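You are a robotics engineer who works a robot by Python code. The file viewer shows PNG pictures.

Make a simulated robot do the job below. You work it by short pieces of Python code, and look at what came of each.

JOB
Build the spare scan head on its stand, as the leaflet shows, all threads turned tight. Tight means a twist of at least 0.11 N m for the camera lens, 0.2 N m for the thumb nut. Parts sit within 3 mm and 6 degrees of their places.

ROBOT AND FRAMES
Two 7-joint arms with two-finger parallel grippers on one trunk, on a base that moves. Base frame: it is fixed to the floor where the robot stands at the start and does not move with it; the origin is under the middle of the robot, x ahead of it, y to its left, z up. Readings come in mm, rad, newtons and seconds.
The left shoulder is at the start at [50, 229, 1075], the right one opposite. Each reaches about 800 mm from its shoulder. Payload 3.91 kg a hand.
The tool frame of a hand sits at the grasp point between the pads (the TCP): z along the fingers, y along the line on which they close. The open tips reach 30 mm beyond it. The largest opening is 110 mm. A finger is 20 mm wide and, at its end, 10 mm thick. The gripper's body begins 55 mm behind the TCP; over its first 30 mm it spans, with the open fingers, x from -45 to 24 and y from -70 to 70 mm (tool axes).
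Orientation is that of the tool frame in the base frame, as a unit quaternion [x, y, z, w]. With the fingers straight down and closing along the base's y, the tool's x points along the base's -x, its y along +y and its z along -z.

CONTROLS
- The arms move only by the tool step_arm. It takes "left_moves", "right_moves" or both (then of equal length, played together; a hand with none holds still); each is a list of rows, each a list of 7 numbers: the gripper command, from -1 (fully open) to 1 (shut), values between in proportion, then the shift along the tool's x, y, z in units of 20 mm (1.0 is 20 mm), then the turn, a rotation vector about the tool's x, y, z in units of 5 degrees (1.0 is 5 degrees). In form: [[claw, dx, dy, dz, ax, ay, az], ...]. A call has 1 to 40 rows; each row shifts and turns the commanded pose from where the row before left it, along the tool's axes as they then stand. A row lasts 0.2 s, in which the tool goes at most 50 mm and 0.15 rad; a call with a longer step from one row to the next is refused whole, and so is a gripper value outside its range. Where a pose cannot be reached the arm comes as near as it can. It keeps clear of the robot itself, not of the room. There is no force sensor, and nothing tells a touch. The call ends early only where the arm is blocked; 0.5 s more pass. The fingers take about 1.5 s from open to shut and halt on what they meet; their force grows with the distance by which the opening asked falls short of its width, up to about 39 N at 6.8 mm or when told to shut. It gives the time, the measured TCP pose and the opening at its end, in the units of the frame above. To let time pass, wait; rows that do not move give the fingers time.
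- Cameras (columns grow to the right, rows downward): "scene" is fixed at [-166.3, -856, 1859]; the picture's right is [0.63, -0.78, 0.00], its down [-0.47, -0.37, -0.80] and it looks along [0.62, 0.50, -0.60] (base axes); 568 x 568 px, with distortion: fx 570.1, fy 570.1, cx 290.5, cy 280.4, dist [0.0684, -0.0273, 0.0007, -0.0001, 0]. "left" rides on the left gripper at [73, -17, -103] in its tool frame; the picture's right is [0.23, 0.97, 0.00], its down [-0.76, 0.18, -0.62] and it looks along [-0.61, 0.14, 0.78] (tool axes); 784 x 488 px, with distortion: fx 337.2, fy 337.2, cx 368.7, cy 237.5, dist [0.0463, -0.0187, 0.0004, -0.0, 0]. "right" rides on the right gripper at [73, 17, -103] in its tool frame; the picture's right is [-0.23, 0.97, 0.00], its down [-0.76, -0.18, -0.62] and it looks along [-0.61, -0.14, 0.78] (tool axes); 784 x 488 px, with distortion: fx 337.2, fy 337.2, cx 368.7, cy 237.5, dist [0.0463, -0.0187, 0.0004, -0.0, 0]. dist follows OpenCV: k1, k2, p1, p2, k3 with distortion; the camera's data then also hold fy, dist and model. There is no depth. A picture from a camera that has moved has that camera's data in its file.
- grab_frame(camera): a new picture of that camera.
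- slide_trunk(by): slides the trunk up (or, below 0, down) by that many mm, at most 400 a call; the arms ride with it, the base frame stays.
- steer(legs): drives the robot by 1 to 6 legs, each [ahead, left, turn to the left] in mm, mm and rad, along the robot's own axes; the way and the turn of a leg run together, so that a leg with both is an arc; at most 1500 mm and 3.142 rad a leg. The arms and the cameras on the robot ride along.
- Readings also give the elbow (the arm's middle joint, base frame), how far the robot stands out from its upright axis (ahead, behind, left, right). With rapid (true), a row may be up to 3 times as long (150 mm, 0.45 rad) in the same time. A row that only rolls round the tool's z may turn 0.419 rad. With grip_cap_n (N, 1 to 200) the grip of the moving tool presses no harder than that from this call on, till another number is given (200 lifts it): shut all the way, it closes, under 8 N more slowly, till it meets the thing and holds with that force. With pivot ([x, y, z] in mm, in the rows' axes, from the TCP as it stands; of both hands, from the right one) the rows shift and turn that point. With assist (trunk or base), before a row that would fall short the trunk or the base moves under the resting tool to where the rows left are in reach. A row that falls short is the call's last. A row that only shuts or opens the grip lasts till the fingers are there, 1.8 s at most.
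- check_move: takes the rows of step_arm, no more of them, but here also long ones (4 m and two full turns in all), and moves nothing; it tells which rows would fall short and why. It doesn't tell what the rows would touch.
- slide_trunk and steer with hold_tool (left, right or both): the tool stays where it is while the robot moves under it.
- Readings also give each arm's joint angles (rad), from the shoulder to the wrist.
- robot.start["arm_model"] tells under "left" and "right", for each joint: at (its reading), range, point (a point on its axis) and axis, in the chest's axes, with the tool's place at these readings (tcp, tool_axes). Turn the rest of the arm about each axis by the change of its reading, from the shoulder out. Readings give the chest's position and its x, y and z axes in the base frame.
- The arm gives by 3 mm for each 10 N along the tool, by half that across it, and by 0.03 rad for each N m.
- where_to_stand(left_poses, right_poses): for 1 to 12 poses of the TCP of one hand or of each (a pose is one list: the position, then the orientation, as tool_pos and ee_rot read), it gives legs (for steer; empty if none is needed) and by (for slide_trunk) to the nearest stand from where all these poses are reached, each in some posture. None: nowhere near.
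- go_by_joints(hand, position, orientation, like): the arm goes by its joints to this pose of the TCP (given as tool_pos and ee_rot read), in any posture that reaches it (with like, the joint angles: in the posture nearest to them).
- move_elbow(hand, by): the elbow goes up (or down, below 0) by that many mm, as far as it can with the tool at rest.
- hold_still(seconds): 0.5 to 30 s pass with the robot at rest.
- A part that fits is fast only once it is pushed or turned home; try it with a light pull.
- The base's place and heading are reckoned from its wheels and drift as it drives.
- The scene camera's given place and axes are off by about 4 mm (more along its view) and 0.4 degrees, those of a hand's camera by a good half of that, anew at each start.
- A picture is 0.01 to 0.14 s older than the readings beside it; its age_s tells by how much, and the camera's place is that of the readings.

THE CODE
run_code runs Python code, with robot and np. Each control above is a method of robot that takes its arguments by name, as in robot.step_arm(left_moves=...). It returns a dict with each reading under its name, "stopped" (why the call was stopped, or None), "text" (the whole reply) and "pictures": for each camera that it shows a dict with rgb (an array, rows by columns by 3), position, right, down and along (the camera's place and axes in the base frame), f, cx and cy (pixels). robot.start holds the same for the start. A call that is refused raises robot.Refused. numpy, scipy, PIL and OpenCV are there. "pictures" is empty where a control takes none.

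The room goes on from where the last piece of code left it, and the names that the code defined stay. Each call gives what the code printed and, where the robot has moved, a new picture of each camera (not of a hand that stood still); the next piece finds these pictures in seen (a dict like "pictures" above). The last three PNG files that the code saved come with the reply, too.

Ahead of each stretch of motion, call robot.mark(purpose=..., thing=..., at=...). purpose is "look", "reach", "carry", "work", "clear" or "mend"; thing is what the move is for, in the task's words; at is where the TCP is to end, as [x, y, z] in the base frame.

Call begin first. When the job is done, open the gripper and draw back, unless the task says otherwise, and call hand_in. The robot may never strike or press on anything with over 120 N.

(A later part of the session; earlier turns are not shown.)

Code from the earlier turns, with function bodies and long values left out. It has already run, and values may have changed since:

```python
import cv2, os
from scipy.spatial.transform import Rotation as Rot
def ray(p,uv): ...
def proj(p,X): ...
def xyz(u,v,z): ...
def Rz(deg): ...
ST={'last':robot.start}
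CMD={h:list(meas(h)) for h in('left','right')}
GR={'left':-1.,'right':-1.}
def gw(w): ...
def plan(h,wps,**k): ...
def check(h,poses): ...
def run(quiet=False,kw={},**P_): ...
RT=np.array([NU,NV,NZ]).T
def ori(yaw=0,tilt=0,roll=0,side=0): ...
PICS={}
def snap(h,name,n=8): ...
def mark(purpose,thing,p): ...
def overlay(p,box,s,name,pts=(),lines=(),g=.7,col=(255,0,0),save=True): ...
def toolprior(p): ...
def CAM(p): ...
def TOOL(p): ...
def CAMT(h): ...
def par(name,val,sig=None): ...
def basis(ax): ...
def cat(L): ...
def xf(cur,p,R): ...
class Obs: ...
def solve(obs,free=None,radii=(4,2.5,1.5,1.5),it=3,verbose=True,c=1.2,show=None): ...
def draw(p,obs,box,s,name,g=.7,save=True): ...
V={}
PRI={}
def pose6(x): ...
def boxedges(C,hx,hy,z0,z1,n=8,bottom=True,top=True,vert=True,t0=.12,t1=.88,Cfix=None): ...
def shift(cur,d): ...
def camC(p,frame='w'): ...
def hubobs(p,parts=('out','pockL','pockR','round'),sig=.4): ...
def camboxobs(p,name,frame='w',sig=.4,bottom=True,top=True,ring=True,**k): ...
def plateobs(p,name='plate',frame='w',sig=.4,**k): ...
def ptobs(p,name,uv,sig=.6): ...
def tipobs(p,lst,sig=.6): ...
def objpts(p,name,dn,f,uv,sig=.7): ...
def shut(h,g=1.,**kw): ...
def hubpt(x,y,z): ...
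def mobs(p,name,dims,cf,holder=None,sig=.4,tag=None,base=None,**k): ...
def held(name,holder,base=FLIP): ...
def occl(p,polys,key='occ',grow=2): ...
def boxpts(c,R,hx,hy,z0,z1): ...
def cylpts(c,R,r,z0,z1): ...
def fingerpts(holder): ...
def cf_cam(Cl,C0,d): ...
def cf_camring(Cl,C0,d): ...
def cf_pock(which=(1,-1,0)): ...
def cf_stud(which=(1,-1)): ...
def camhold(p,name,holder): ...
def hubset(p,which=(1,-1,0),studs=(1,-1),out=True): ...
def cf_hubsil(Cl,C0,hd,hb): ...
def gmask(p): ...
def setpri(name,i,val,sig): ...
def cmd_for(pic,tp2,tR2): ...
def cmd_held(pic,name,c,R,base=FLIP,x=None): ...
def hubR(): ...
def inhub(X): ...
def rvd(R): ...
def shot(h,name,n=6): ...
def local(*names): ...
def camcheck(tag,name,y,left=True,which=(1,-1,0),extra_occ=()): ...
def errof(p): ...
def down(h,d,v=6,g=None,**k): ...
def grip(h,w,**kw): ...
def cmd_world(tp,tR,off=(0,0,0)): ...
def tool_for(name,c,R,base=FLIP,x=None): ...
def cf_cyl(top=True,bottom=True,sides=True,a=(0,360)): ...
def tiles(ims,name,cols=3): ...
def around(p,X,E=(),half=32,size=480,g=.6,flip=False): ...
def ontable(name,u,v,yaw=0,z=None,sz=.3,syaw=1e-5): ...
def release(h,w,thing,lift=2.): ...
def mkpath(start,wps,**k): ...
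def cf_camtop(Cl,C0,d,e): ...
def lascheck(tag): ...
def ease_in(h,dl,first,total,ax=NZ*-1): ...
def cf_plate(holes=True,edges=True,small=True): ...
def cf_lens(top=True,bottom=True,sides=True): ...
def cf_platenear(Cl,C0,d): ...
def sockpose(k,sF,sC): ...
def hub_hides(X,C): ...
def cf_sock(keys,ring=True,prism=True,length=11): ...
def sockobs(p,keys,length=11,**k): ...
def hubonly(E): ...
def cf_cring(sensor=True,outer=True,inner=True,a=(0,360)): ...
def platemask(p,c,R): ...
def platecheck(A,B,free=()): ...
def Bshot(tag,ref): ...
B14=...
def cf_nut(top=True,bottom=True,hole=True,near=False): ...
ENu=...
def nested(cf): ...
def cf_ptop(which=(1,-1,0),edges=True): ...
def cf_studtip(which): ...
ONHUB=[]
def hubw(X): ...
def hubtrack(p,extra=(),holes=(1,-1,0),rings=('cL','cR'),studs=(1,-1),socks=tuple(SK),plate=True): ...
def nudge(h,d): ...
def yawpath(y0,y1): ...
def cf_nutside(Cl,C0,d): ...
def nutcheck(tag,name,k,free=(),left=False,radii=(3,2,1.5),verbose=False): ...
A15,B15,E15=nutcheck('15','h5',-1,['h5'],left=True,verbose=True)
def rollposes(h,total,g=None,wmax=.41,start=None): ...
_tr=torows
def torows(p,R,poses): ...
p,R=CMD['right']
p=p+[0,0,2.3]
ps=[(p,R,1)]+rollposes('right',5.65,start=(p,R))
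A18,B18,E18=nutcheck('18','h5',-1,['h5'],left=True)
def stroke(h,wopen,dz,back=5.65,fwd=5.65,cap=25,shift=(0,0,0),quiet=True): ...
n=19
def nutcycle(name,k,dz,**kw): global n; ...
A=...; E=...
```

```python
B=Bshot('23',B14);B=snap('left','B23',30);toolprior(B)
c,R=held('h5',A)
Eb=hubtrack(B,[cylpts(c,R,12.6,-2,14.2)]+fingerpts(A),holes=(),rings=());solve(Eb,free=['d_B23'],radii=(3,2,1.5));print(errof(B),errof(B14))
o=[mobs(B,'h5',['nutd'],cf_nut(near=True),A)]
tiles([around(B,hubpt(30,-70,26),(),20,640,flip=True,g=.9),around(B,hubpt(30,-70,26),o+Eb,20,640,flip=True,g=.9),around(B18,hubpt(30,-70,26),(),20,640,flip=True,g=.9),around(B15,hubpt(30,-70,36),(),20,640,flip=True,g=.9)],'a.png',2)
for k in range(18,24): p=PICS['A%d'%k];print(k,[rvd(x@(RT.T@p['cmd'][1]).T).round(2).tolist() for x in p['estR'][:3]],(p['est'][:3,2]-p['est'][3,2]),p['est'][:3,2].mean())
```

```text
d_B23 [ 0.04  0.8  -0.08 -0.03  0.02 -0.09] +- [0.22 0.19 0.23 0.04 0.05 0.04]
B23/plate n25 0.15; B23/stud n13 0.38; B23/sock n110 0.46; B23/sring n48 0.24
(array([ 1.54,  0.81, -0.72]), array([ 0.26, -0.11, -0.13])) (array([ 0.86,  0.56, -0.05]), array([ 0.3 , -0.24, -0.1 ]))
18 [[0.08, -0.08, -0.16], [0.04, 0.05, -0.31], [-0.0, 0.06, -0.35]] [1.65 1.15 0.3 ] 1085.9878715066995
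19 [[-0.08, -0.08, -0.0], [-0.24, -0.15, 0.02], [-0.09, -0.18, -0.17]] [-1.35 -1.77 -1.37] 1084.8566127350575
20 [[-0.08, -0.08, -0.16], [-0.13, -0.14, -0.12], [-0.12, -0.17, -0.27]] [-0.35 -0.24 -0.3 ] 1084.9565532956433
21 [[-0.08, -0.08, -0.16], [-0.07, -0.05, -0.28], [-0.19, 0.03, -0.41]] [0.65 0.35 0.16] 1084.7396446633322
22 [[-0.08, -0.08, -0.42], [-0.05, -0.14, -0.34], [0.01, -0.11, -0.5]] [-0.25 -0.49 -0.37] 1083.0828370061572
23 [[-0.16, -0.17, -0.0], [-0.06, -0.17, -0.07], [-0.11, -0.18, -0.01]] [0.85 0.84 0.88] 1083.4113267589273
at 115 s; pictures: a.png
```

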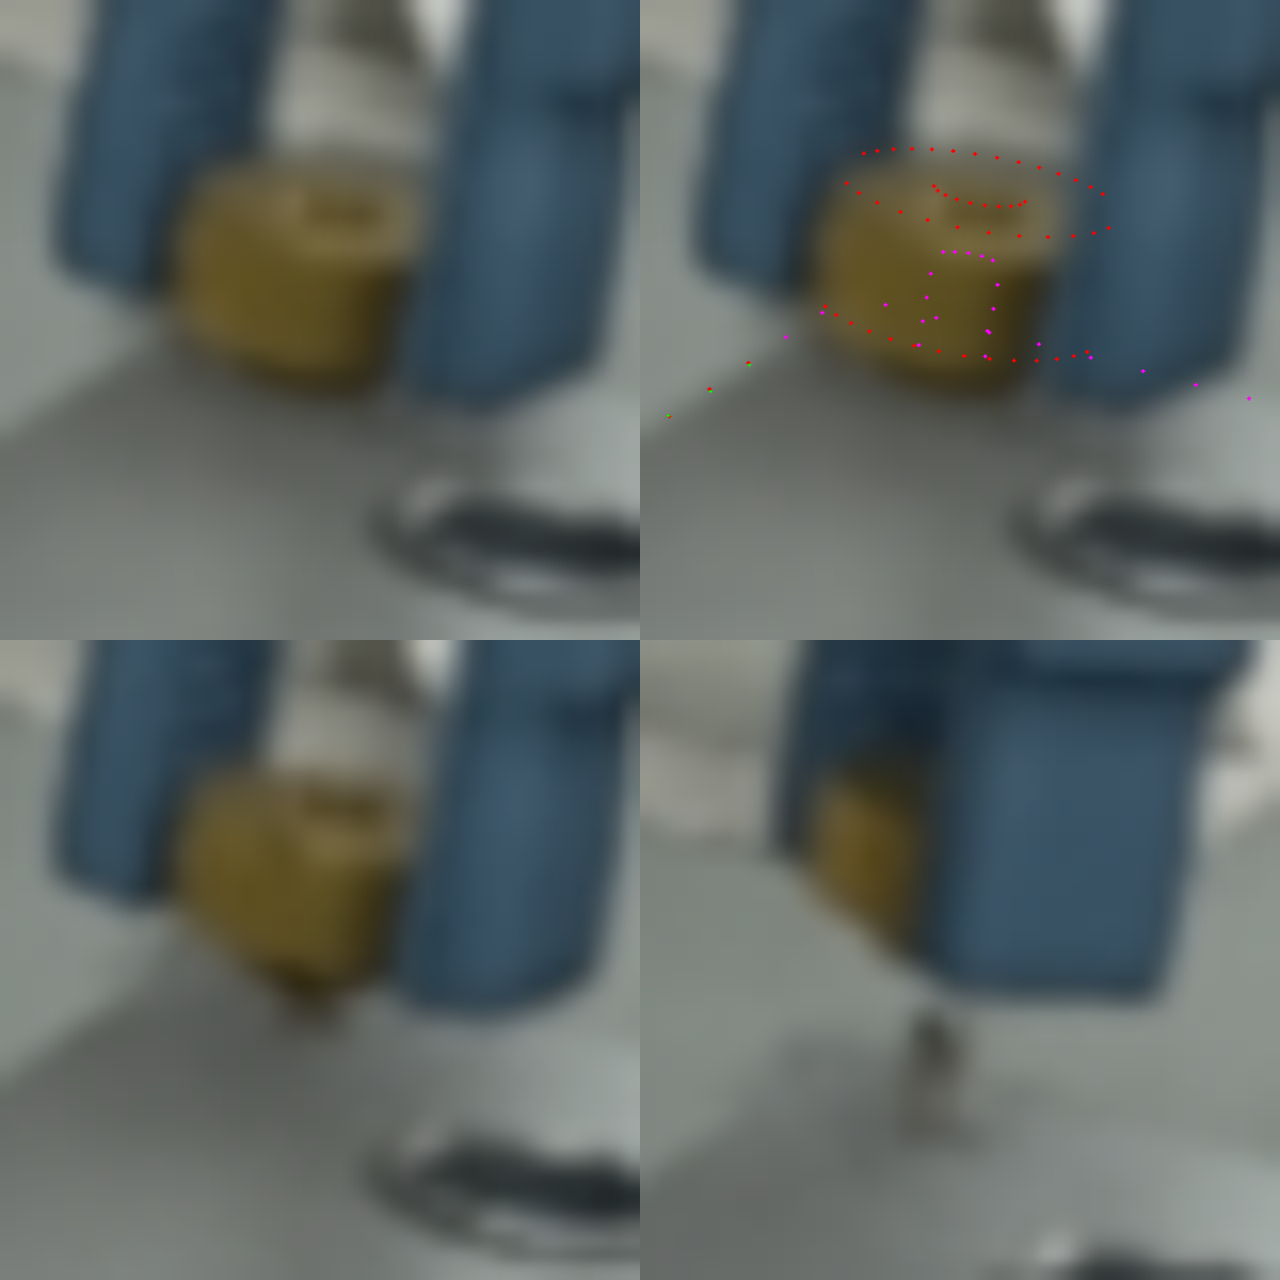

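```python
def lag(p): return np.mean([rvd(x@(RT.T@p['cmd'][1]).T)[2] for x in p['estR'][:3]])
def snug(h,deg,**kw):
    p,R=CMD[h];return run(**{h:[(p,R@Rz(deg*f),GR[h]) for f in(.5,1)]},quiet=True,**kw)
r=snug('right',3,kw={'grip_cap_n':32})
A24,_,E24=nutcheck('24','h5',-1,['h5']);print('lag',lag(A24),'w',r['right_width'],r['right_joint angles'])
# turn of the hand between the two pictures
print('turned',rvd(A24['tR']@A['tR'].T),rvd(TOOL(A24)[1]@TOOL(A)[1].T))
```

```text
24 nut vs stud [ 0.12 -0.13 21.43] in hand [ 0.56  0.11 34.01  0.04  0.07  0.  ] err [ 0.29 -0.61  0.24] [-0.08 -0.15  0.13]
lag 0.1067332082732267 w 23.5 [2.354, 0.091, -2.124, 1.267, 2.445, -1.478, 2.726]
turned [ 0.02  0.07 -2.86] [-0.32  0.08 -3.26]
at 117 s; pictures: scene
```

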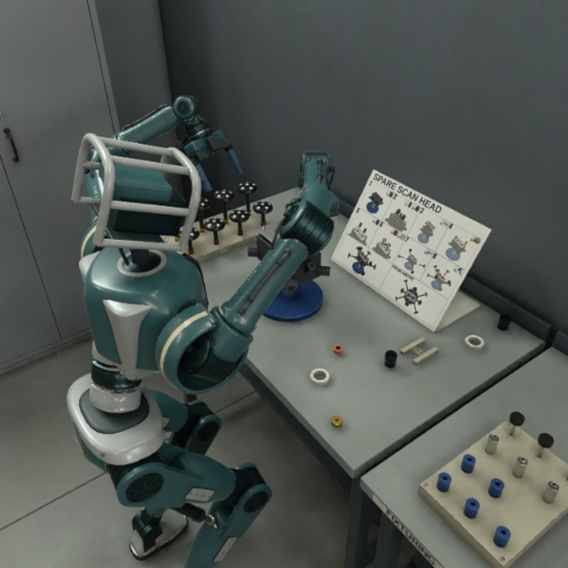

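```python
def unwrap(p,c,R,r0,r1,z,n=720,cam=None):
    cam=cam or CAMT(p['h']);a=np.radians(np.arange(n)*360/n);rs=np.linspace(r0,r1,40);zs=np.linspace(*z,40) if np.ndim(z) else np.full(40,z)
    X=np.stack([rs[:,None]*np.cos(a),rs[:,None]*np.sin(a),zs[:,None]+0*a],-1).reshape(-1,3)@R.T+c
    uv=proj(cam,X).reshape(40,n,2).astype(np.float32);return cv2.remap(p['rgb'],uv[...,0],uv[...,1],cv2.INTER_CUBIC)
def stretch(a,lo=1,hi=99):
    a=a.astype(float);l,h_=np.percentile(a,[lo,hi]);return np.clip((a-l)/(h_-l)*255,0,255).astype(np.uint8)
A24b=snap('right','A24b',30)
ims=[stretch(overlay(PICS[k],(330,158,404,232),6.4,'',g=1,save=False)) for k in('A17','A19','A21','A22','A23','A24b')]
tiles(ims,'a.png')
```

```text
at 117 s; pictures: a.png
```

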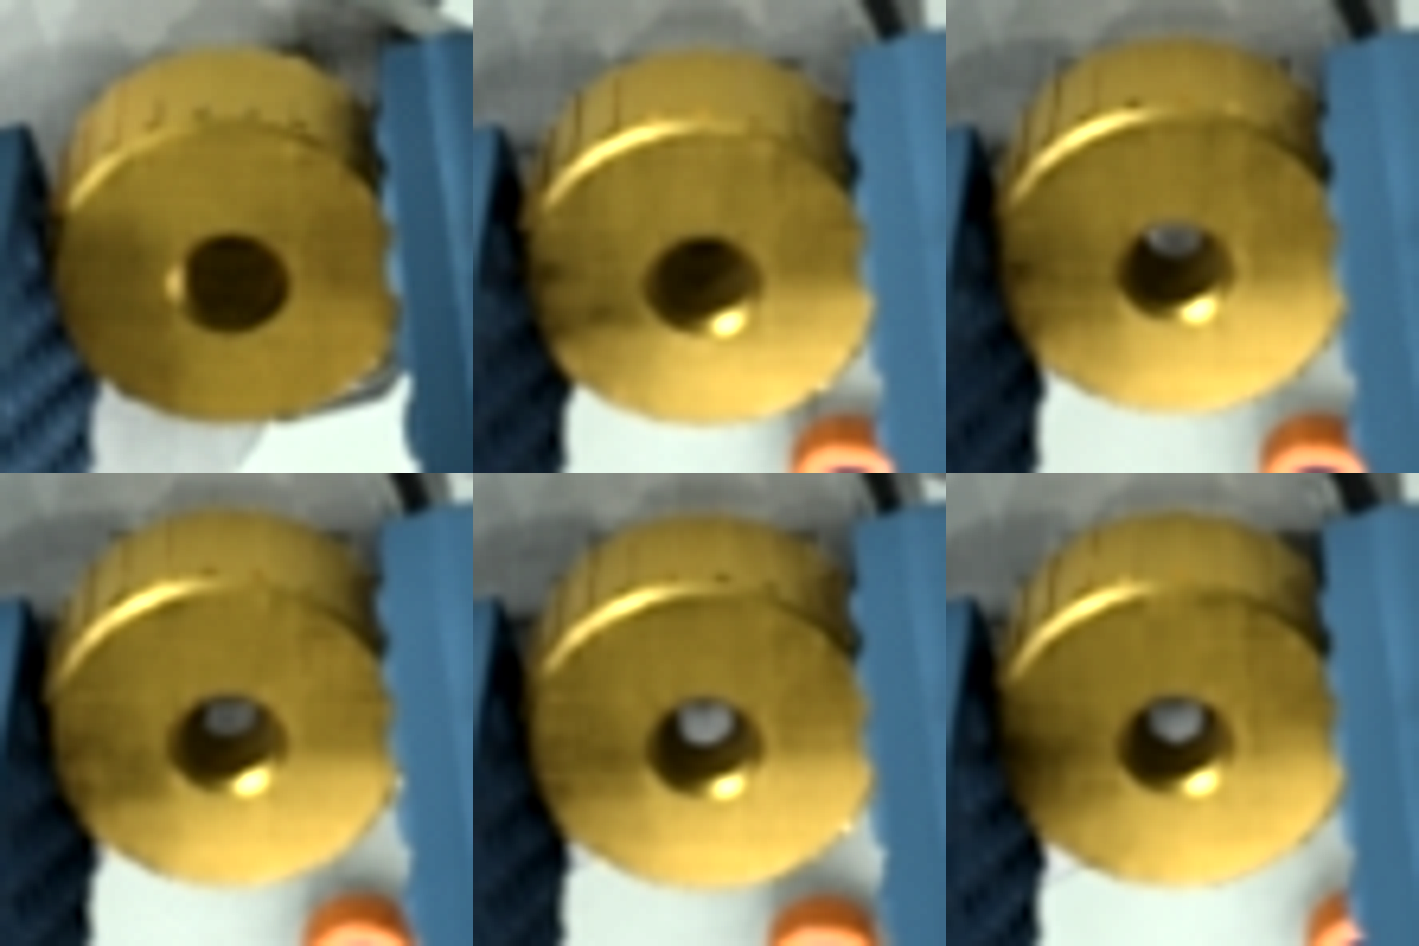

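```python
def lagcheck(tag,name,k):
    A,_,E=nutcheck(tag,name,k,[name],radii=(4,2,1.5));print('   lag %.2f'%lag(A),'w',A['w'],'q7',A['q'][6],'t',ST['last']['t']);return A
r=stroke('right',32,-.3,back=5.7,fwd=1.9,cap=27)
A25=lagcheck('25','h5',-1)
if lag(A25)<.35:
    run(right=rollposes('right',1.9),quiet=True);A26=lagcheck('26','h5',-1)
    if lag(A26)<.35:
        run(right=rollposes('right',1.9),quiet=True);A27=lagcheck('27','h5',-1)
tiles([stretch(overlay(PICS[k],(330,158,404,232),6.4,'',g=1,save=False)) for k in('A24b','A25','A26','A27') if k in PICS],'a.png')
```

```text
25 nut vs stud [ 0.59 -1.01 23.31] in hand [ 0.16  0.07 31.6   0.05 -0.22  0.  ] err [ 0.88 -0.91 -0.  ] [ 0.11 -0.42  0.35]
   lag 0.02 w 24.2 q7 -0.878 t 122.8
26 nut vs stud [ 0.42 -0.6  20.57] in hand [-1.46 -0.11 33.44 -0.06  0.57  0.  ] err [-0.67 -0.6  -0.9 ] [-0.   -0.24  0.06]
   lag -0.20 w 24.1 q7 0.937 t 124.3
27 nut vs stud [ 0.03 -0.47 21.56] in hand [ 0.8   0.07 33.4  -0.    0.03  0.  ] err [ 0.1  -1.41  0.05] [ 0.27 -0.31  0.36]
   lag -0.08 w 24.0 q7 2.73 t 125.8
at 126 s; pictures: scene, a.png
```

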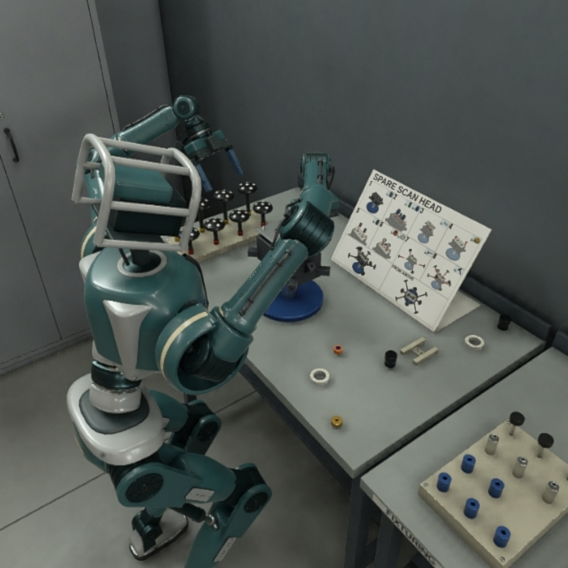

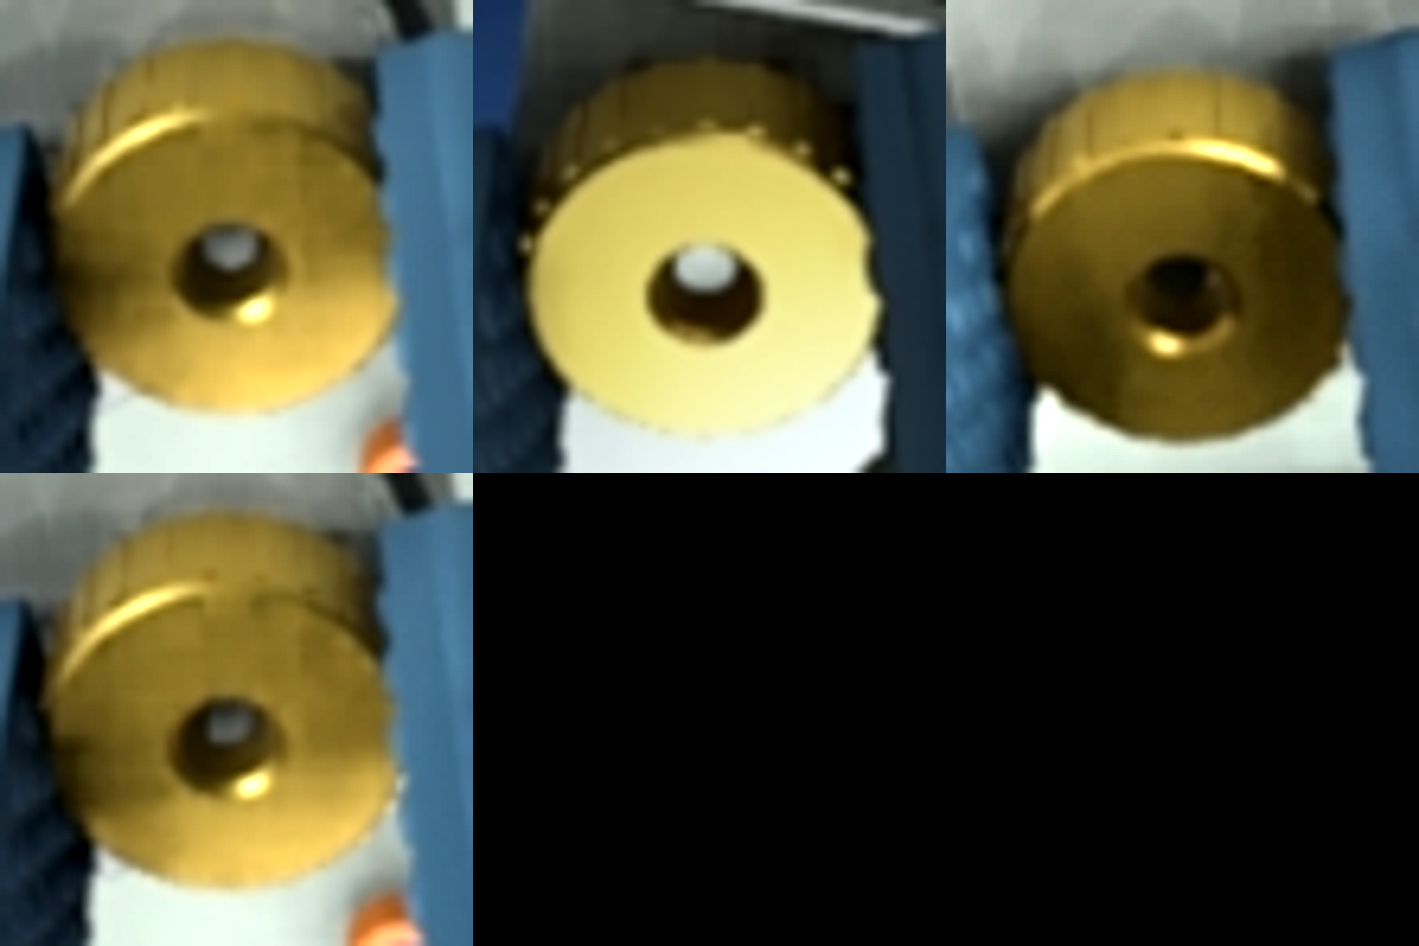

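```python
p,R=CMD['right']
r=run(right=[(p,R,1)]+[(p,R@Rz(a),1) for a in(3,7,11)],kw={'grip_cap_n':200},quiet=True)
A28=lagcheck('28','h5',-1);print(r['text'])
print([rvd(x@(RT.T@A28['cmd'][1]).T) for x in A28['estR'][:3]])
tiles([stretch(overlay(PICS[k],(330,158,404,232),6.4,'',g=1,save=False)) for k in('A27','A28') if k in PICS],'a.png')
```

```text
28 nut vs stud [-0.03 -0.24 21.26] in hand [ 0.17  0.09 33.18 -0.01  0.33  0.  ] err [ 0.11 -0.44 -0.47] [ 0.11 -0.37  0.39]
   lag 0.29 w 23.8 q7 2.89 t 126.9
t: 126.9
left_tool_pos: [819.5, 197.3, 1150.3]
left_ee_rot: [0.679, 0.67, -0.212, 0.212]
left_width: 110.1
left_joint angles: [2.482, 1.264, -1.899, 1.724, 2.356, -1.607, -0.689]
left_elbow: [620.2, 476.1, 1156.1]
right_tool_pos: [813.2, -130.8, 1082.6]
right_ee_rot: [0.91, 0.415, 0.002, 0.001]
right_width: 23.8
right_joint angles: [2.384, 0.073, -2.175, 1.272, 2.496, -1.45, 2.89]
right_elbow: [560.8, -292.9, 1290.4]
right joints allow a turn about the tool's z of: [0.175, -6.109]
trunk travel left (down, up): [-294.0, 209.0]
robot x, y, heading: [361.2, 6.3, -0.272]
stands out: [545.0, 295.0, 581.0, 306.0]
chest position: [362.3, 10.0, 1073.3]
chest axes: [[0.963, -0.2695, -0.0001], [0.2695, 0.963, -0.0001], [0.0001, 0.0, 1.0]]
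[array([ 0.06, -0.25,  0.35]), array([ 0.01, -0.19,  0.32]), array([-0.05, -0.21,  0.19])]
at 127 s; pictures: scene, right, a.png
```

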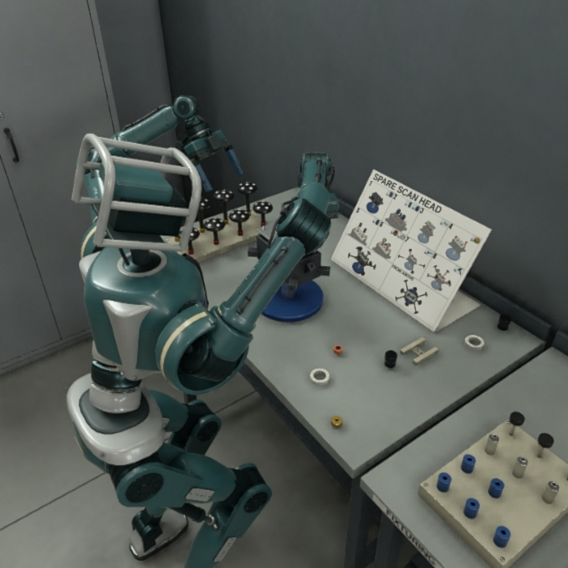

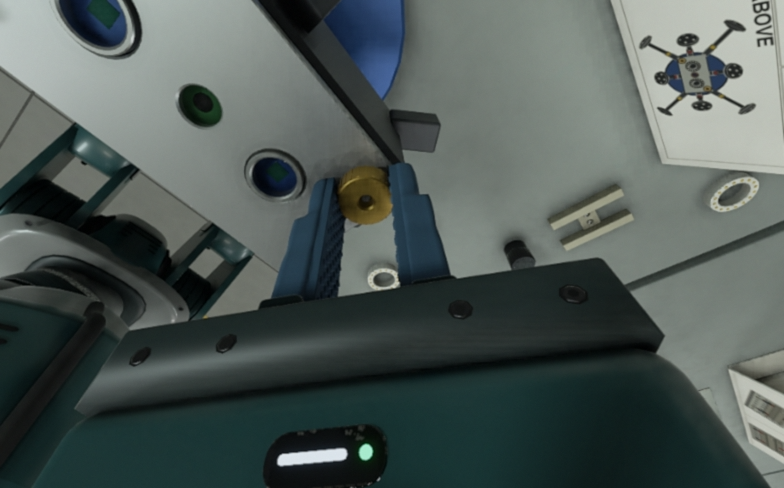

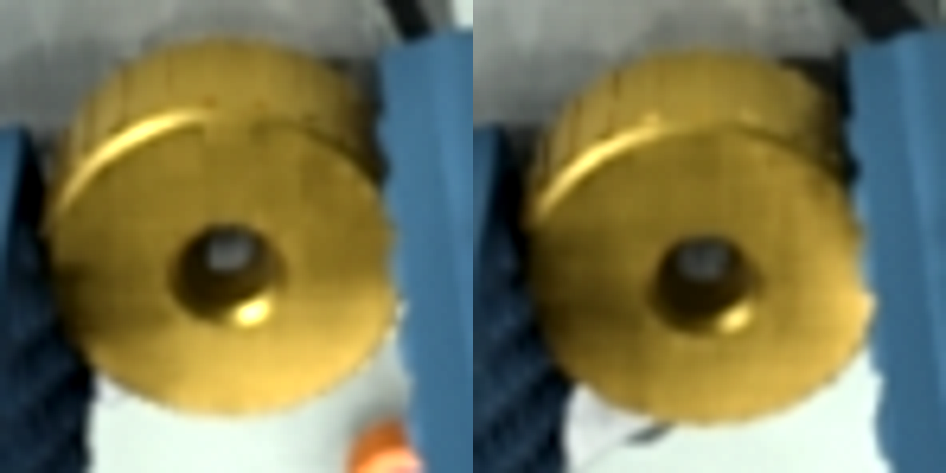

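```python
mark('clear','thumb nut',CMD['right'][0]+[0,0,45])
p,R=CMD['right'];r=run(right=[(p,R,gw(40))]*2,quiet=True)
A29=lagcheck('29','h5',-1)
print([rvd(x@(RT.T@A29['cmd'][1]).T) for x in A29['estR'][:3]])
# far landmarks give the hand's turn precisely
def relrot(pa,pb,mask):
    ga,gb=[cv2.cvtColor(p['rgb'],cv2.COLOR_RGB2GRAY) for p in(pa,pb)]
    f=cv2.goodFeaturesToTrack(ga,200,.02,6,mask=mask);g,st,_=cv2.calcOpticalFlowPyrLK(ga,gb,f,None,winSize=(15,15));ok=st[:,0]==1
    a=np.array([ray(CAMT(pa['h']),x[0])[1] for x in f[ok]]);b=np.array([ray(CAMT(pb['h']),x[0])[1] for x in g[ok]])
    w=np.ones(len(a))
    for _ in range(4):
        Rr=Rot.align_vectors(a,b,w)[0];e=np.linalg.norm(Rr.apply(b)-a,axis=1);w=1/(1+(e/.001)**2)
    return np.degrees(Rr.as_rotvec()),len(a),np.median(e)*337
m=np.zeros((488,784),np.uint8);m[:250,520:]=1;m[250:450,700:]=1;m[170:330,:240]=1;m&=1-gmask(A29);m&=1-gmask(A28)
print('hand turned on release (tool axes)',relrot(A28,A29,m))
```

```text
29 nut vs stud [ 0.05  0.04 21.57] in hand [ 0.37  0.05 32.86  0.07  0.4   0.  ] err [ 0.17 -0.3  -0.48] [ 0.04 -0.32 -0.43]
   lag -0.38 w 40.4 q7 2.901 t 127.9
[array([-0.01, -0.16, -0.27]), array([ 0.04, -0.13, -0.36]), array([ 0.03, -0.34, -0.52])]
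hand turned on release (tool axes) (array([-0.11, -0.06,  0.87]), 161, np.float64(0.15712561480459394))
at 128 s; pictures: scene, right
```

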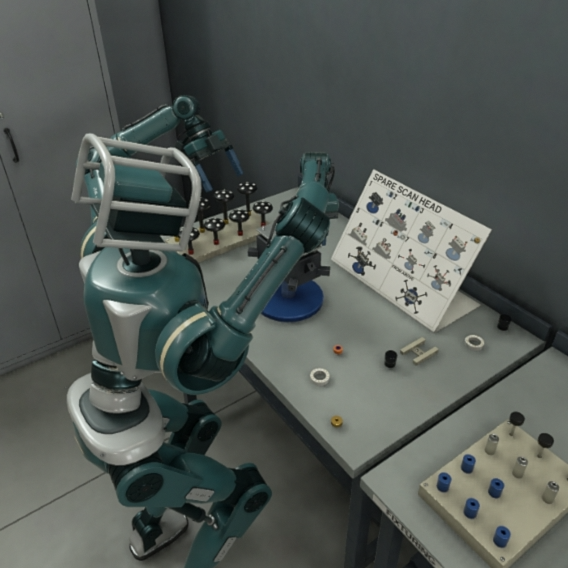

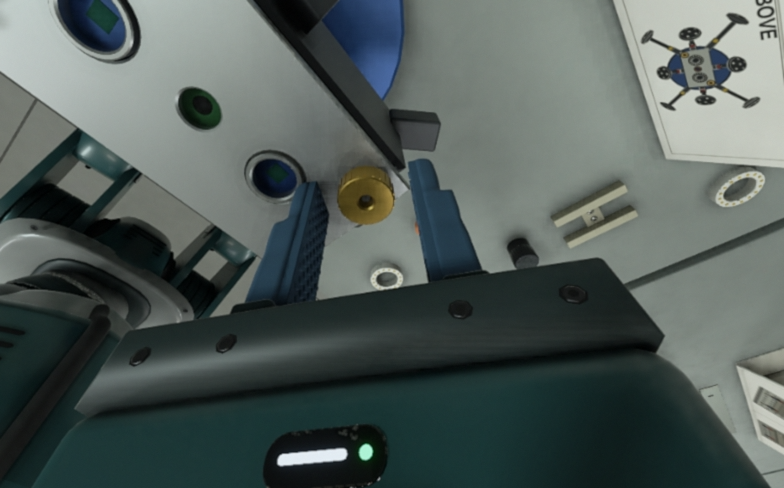

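```python
ONHUB.append(cylpts(np.array([30,-70,20.]),np.eye(3),12.6,0,14.5))
p0,Q0=CMD['right'];c=V['nut2']
tg=(xyz(c[0]-.3,c[1]+.4,873),ori(50),gw(40),16)
ps=plan('right',[(p0+[0,0,45],ori(-105),gw(40),25),(xyz(720,-90,1110),ori(-40),gw(40)),(xyz(c[0],c[1],990),ori(35),gw(40)),(tg[0]+[0,0,35],ori(50),gw(40)),tg],blend=50,w=.147)
print(len(ps),check('right',ps));mark('reach','thumb nut',tg[0])
run(right=ps+ps[-1:])
G6=shot('right','G6');Eg=[mobs(G6,'nut2',['nutd'],cf_nut(near=True))]
solve(Eg+ENu,free=['d_G6','nut2','nut1','d_G5','d_R7','nutd'],radii=(4,2,1.5),show=['nut2','nutd','d_G6'])
tp,tR=TOOL(G6);x=tR.T@(V['nut2'][:3]-tp);print('in tool',x,*errof(G6))
tiles([around(G6,V['nut2'][:3]+[0,0,8],Eg,60,700)],'a.png')
```

```text
24 every row is in reach
right t 133.1 uvz [ 620.77 -259.21  873.6 ] err [ 0.08 -1.21  0.6 ] rot err deg [ 0.29 -0.15  0.21] w 40.4 q [2.108, 1.73, -2.105, 2.389, 1.508, -1.625, -0.192] elbow [ 374.29 -429.88 1047.1 ] chest z 1071.7
nut2 [ 621.07 -258.41  838.77    0.      0.      0.  ] +- [0.17 0.23 0.25 0.   0.   0.  ]
nutd [23.96 14.28  7.95  3.68 25.02] +- [0.08 0.46 0.06 0.55 0.22]
d_G6 [-0.41  0.24 -0.3   0.01 -0.    0.  ] +- [0.28 0.31 0.37 0.08 0.08 0.08]
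G6/nut2 n50 0.54; R7/nut1 n50 0.43; R7/nut2 n36 0.23; G5/nut1 n50 0.49; G5/nut2 n35 0.40; R1/ n2 0.12; R1/ n2 0.11
in tool [-1.14 -0.4  34.01] [-0.87 -1.01 -0.23] [-0.03 -0.35 -0.19]
at 133 s; pictures: scene, right, a.png
```

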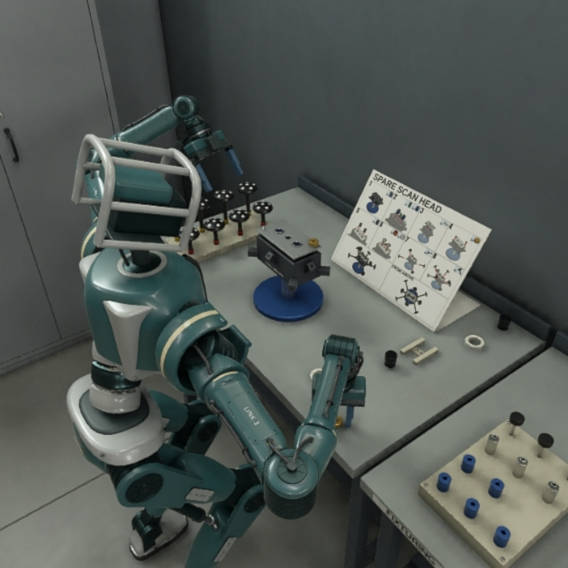

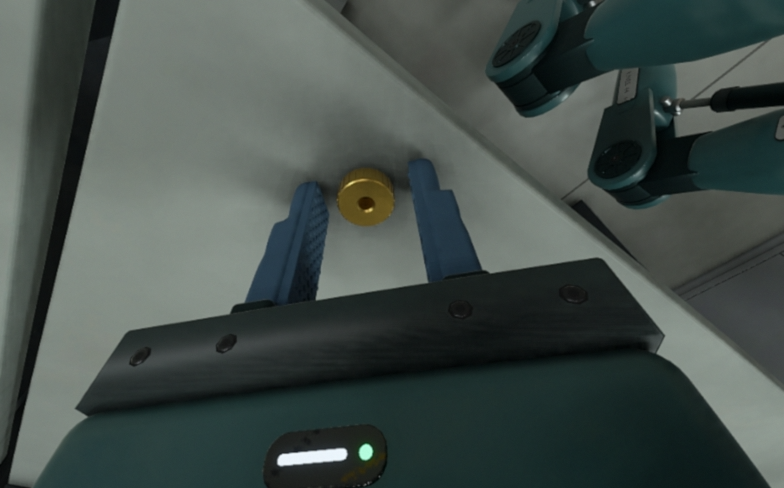

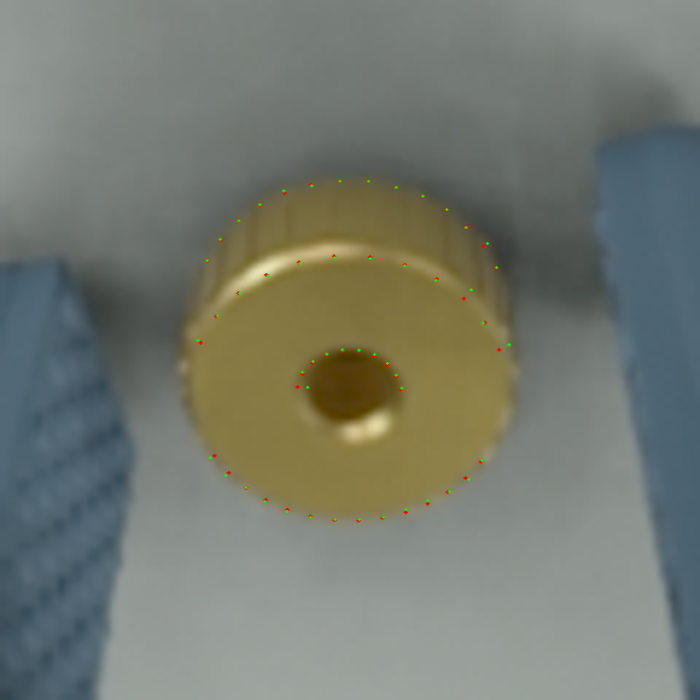

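```python
p,R=CMD['right'];p=p+R@np.array([-1.,-.2,0])
run(right=[(p,R,GR['right']),(p,R,1)],quiet=True);print(ST['last']['right_width'])
par('h6',[x[0]+1,0,x[2],0,0,0],[.7,.3,.3,.3,.5,1e-5])
p1,Q1=cmd_world(*tool_for('h6',hubpt(-30,70,35),Rz(220)),off=(0.3,.1,-.5))
p0,Q0=CMD['right']
ps=plan('right',[(p0+[0,0,60],ori(60),1,30),(xyz(680,-100,1110),ori(125),1),(p1+[0,0,35],ori(214),1),(p1,Q1,1,16)],blend=55,w=.147);ps+=[ps[-1]]*2
t=check('right',ps);print(len(ps),t);assert 'every row' in t
mark('carry','thumb nut',p1-[0,0,10])
run(right=ps)
A30,B30,E30=nutcheck('30','h6',1,['h6'],left=True,verbose=True)
draw(A30,E30,(100,0,700,300),2.5,'a.png');tiles([around(B30,hubpt(-30,70,36),E30+[mobs(B30,'h6',['nutd'],cf_nut(near=True),A30)],30,900,flip=True,g=.9)],'b.png')
```

```text
23.8
26 every row is in reach
right t 139.3 uvz [ 758.79  233.76 1097.2 ] err [0.44 0.18 0.3 ] rot err deg [-0.09 -0.14 -0.09] w 23.8 q [2.053, -0.204, -1.484, 1.023, 1.988, -1.798, -2.546] elbow [ 659.4   -40.57 1212.7 ] chest z 1071.7
d_A30 [ 0.55  1.02 -0.44  0.12  0.01 -0.07] +- [0.07 0.06 0.09 0.03 0.04 0.02]
d_B30 [ 0.64  0.92 -0.55 -0.    0.02 -0.09] +- [0.22 0.21 0.24 0.04 0.05 0.04]
h6 [-0.21 -0.13 33.87  0.02  0.25  0.  ] +- [0.16 0.09 0.23 0.27 0.32 0.  ]
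A30/plate n42 0.49; A30/cL n28 0.69; A30/cR n27 0.80; A30/stud n0 0.00; A30/sock n87 0.18; A30/sring n32 0.20; A30/h6 n43 0.43; B30/plate n14 0.36; B30/stud n6 0.60; B30/sock n110 0.44; B30/sring n46 0.23
30 nut vs stud [-0.72  0.55 35.35] in hand [-0.21 -0.13 33.87  0.02  0.25  0.  ] err [-0.3  0.6 -0.3] [-0.04 -0.01 -0.  ]
at 139 s; pictures: scene, right, a.png, b.png
```

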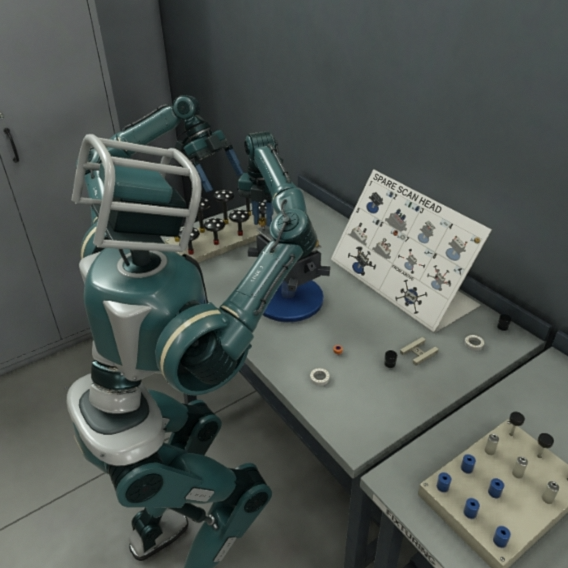

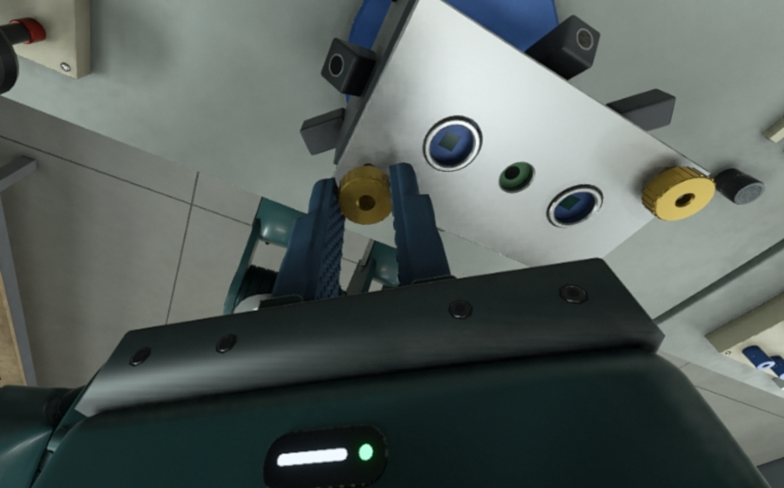

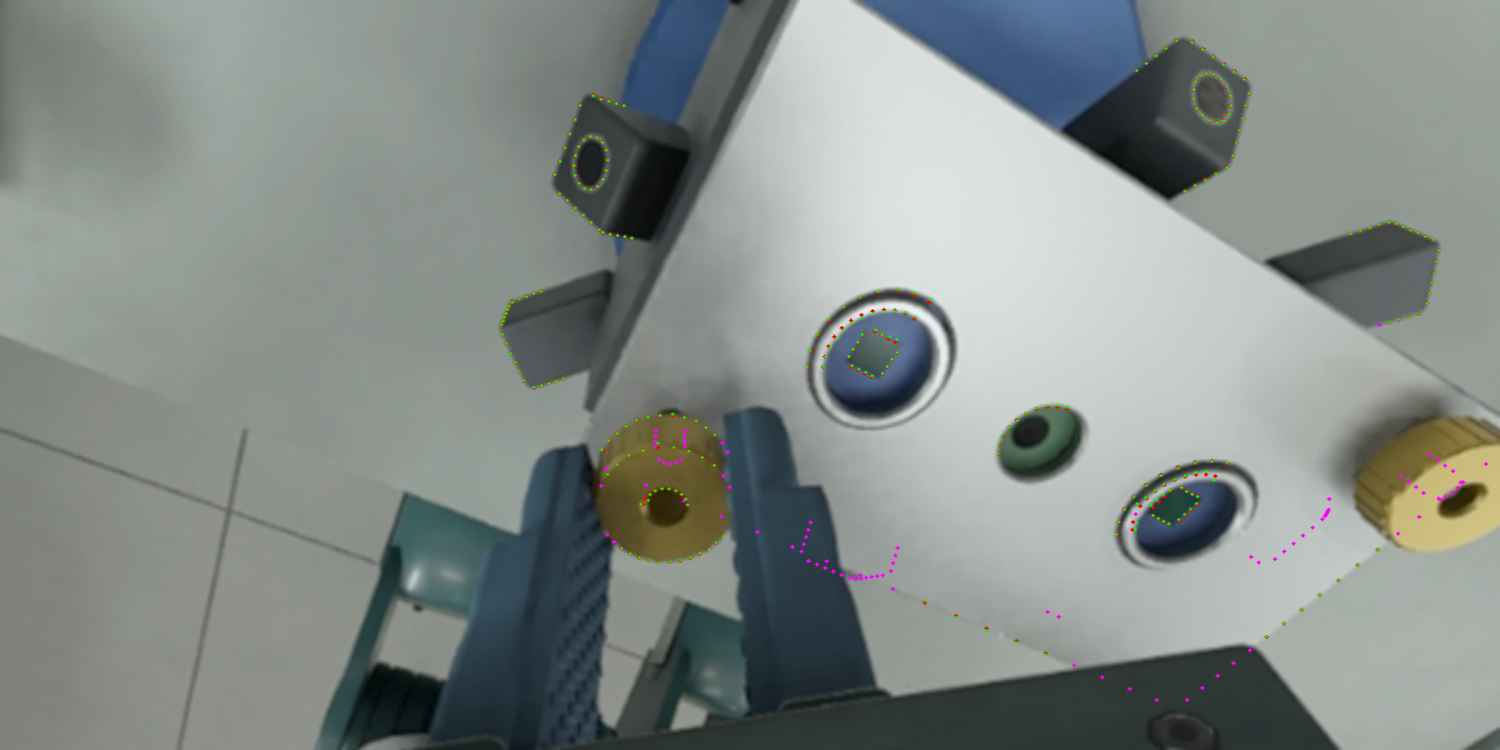

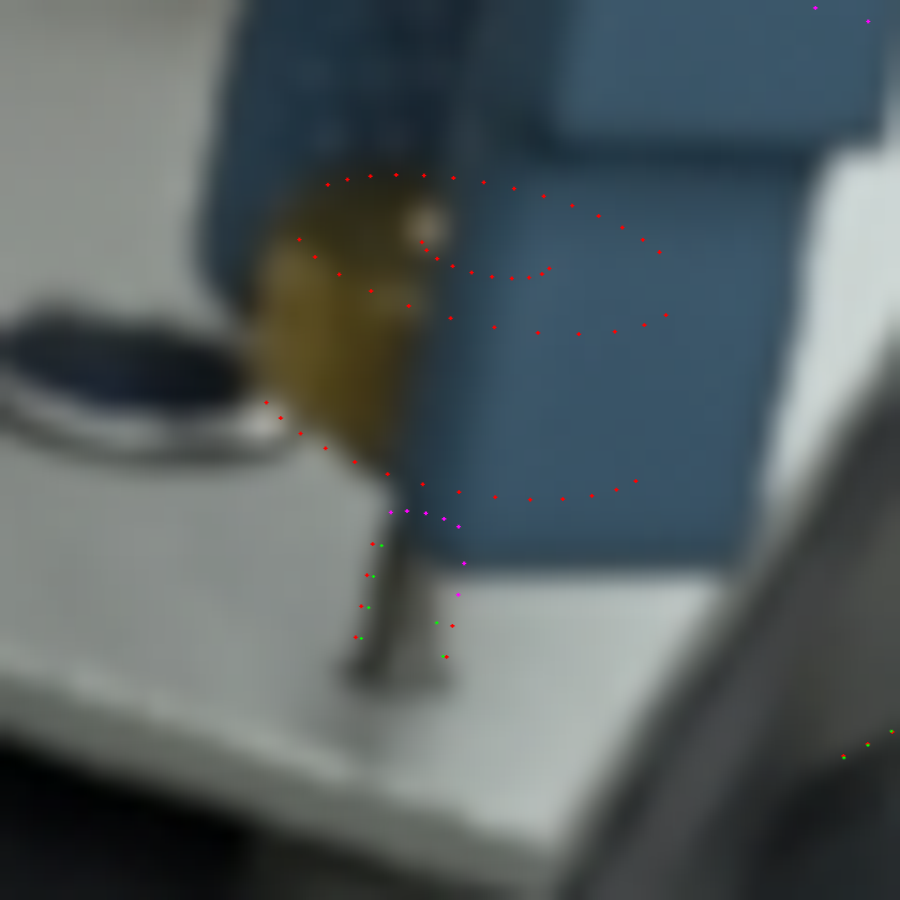

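```python
p,R=CMD['right'];d=xyz(.65,-.5,0)
R1_=R@Rz(-7.5);R2_=R@Rz(-15)
run(right=[(p+d*.8-[0,0,1.5],R1_,1),(p+d-[0,0,3],R2_,1),(p+d-[0,0,4.7],R2_,1),(p+d-[0,0,7.2],R2_,1),(p+d-[0,0,9.7],R2_,1),(p+d-[0,0,11.8],R2_,1)])
A31,_,E=nutcheck('31','h6',1,['h6']);c,R=held('h6',A31)
if inhub(c)[2]<27:
    mark('work','thumb nut',CMD['right'][0])
    run(right=rollposes('right',5.8));A32=lagcheck('32','h6',1)
```

```text
right t 140.7 uvz [ 758.22  233.19 1086.6 ] err [-0.78  0.1   1.5 ] rot err deg [-0.03 -0.25  0.03] w 23.8 q [2.019, -0.192, -1.475, 1.059, 1.958, -1.785, -2.787] elbow [ 665.77  -43.67 1204.8 ] chest z 1073.9
31 nut vs stud [-0.37 -0.41 25.37] in hand [-0.2  -0.07 33.81  0.01  0.16  0.  ] err [-0.68  0.26  1.47] [-0.08 -0.03 -0.13]
right t 144.3 uvz [ 758.11  232.85 1085.4 ] err [-0.89 -0.24  0.3 ] rot err deg [-0.06 -0.32  0.34] w 23.8 q [2.3, -0.227, -1.915, 1.063, 2.429, -1.548, 2.848] elbow [ 625.19  -34.44 1267.4 ] chest z 1074.4
32 nut vs stud [ 0.03 -0.29 24.79] in hand [-0.24 -0.04 33.65  0.04 -0.03  0.  ] err [-0.39  0.62  0.73] [-0.27 -0.04  0.72]
   lag -0.30 w 23.8 q7 2.848 t 144.3
at 144 s; pictures: scene, right
```

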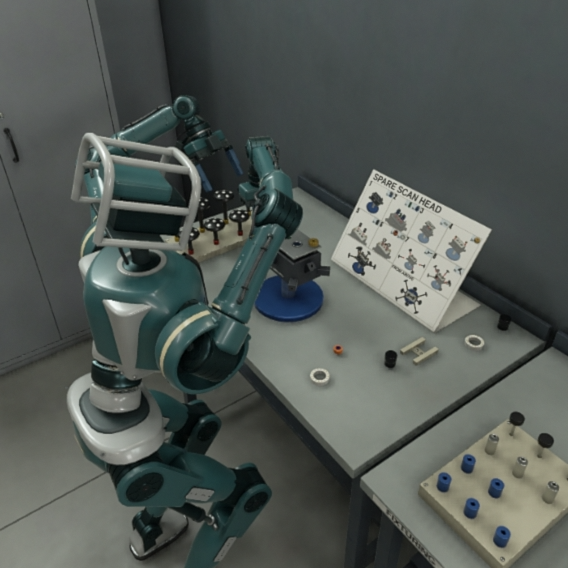

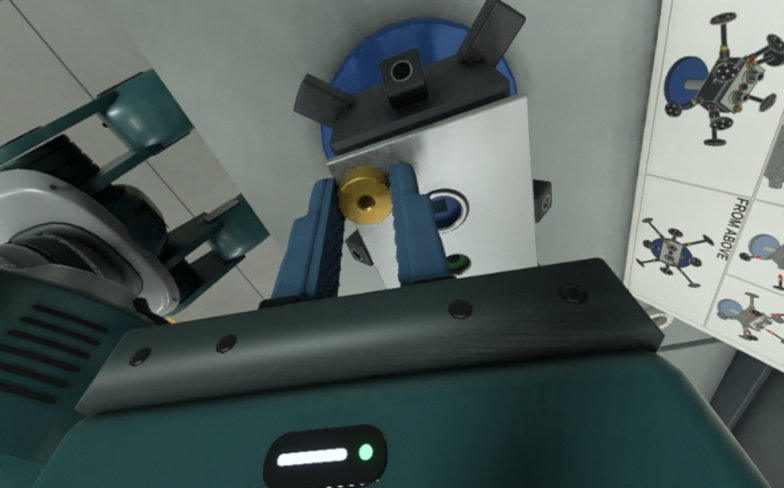

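```python
n=33;PRI['h6'][1][:3]=[.7,.3,2]
for i in range(4):
    r=stroke('right',32,(0 if i==0 else -.92),back=5.8,fwd=5.8,cap=200);PRI['h6'][0][:3]=V['h6'][:3]
    A=lagcheck(str(n),'h6',1);n+=1
    if lag(A)>.1 or r['stopped']: break
tiles([stretch(overlay(PICS['A%d'%k],(330,158,404,232),6.4,'',g=1,save=False)) for k in range(32,n)],'a.png')
```

```text
33 nut vs stud [-0.11 -0.12 24.35] in hand [-0.35 -0.01 32.12  0.04 -0.06  0.  ] err [-0.57  0.64 -1.24] [ 0.16 -0.09 -0.28]
   lag -0.24 w 23.5 q7 2.85 t 152.9
34 nut vs stud [ 0.02 -0.31 23.27] in hand [-0.2   0.07 32.91 -0.09 -0.1   0.  ] err [-0.49  0.44 -0.62] [-0.07 -0.01 -0.1 ]
   lag -0.40 w 23.7 q7 2.857 t 161.3
35 nut vs stud [ 0.04  0.12 22.99] in hand [ 0.11  0.07 32.97  0.04  0.1   0.  ] err [-0.59  0.55  0.08] [-0.04 -0.13 -0.12]
   lag -0.11 w 23.4 q7 2.85 t 170.3
36 nut vs stud [ 0.03  0.11 21.73] in hand [-0.    0.01 31.22 -0.02  0.25  0.  ] err [-0.4  0.6 -2. ] [ 0.03  0.09 -0.19]
   lag -0.14 w 23.4 q7 2.819 t 179.0
at 179 s; pictures: scene, right, a.png
```

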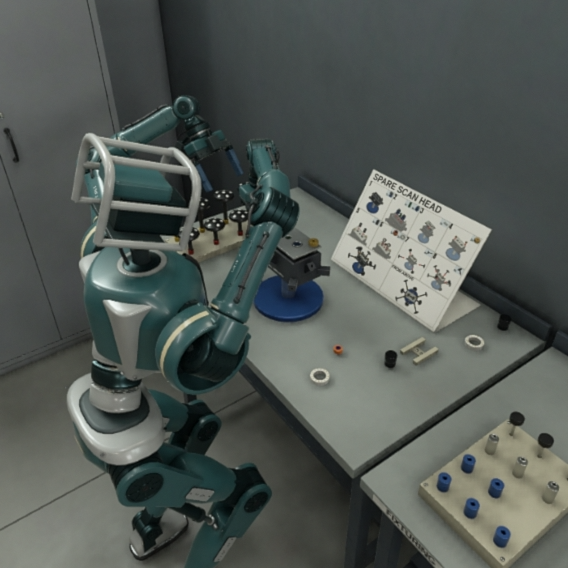

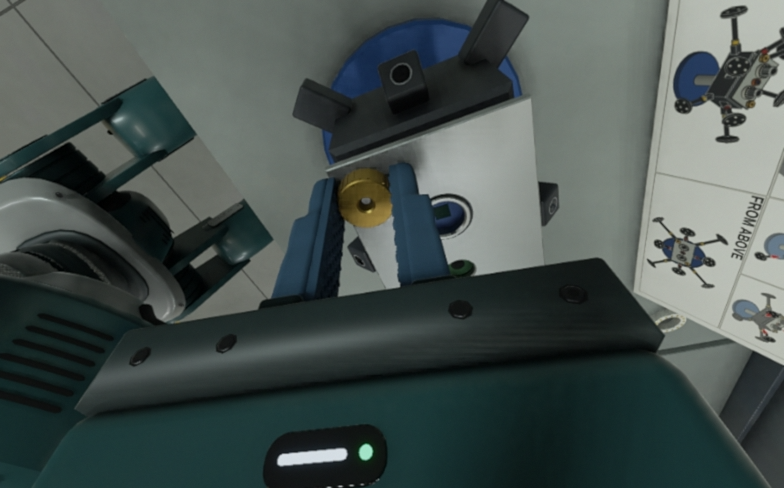

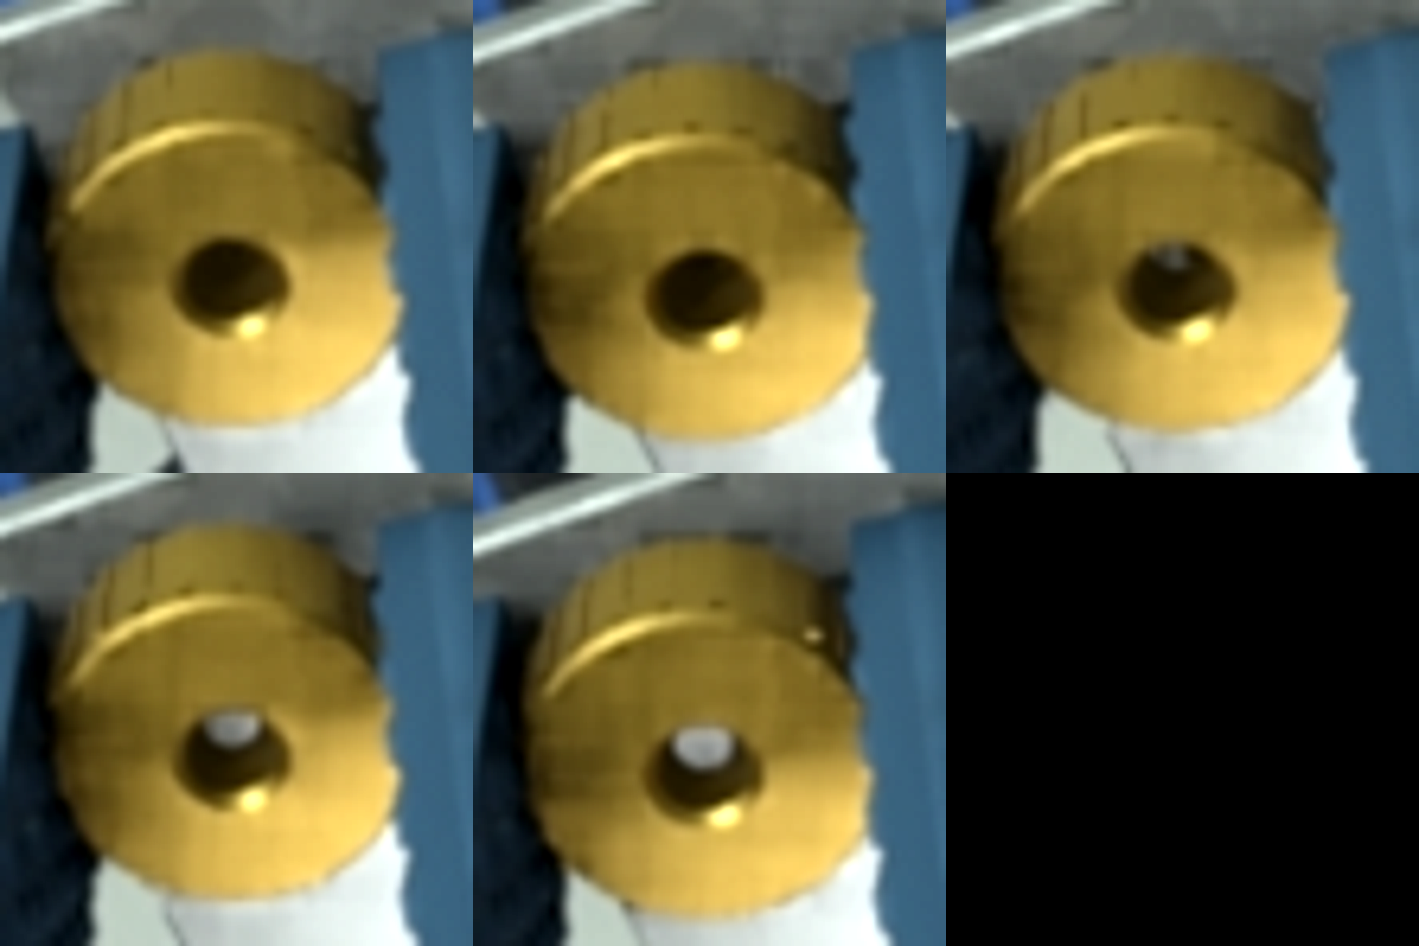

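```python
p,R=CMD['right']
r=run(right=[(p,R@Rz(a),1) for a in(3,6,9)],quiet=True)
A37=lagcheck('37','h6',1);print([rvd(x@(RT.T@A37['cmd'][1]).T) for x in A37['estR'][:3]])
tiles([stretch(overlay(PICS['A%d'%k],(330,158,404,232),6.4,'',g=1,save=False)) for k in (36,37)],'a.png')
```

```text
37 nut vs stud [-0.06 -0.03 21.47] in hand [-0.14  0.   31.36  0.06 -0.02  0.  ] err [-0.45  0.6  -2.12] [0.03 0.07 0.25]
   lag -0.09 w 23.4 q7 2.965 t 180.0
[array([ 0.  ,  0.16, -0.03]), array([ 0.03,  0.21, -0.06]), array([-0.03,  0.13, -0.18])]
at 180 s; pictures: scene, right, a.png
```

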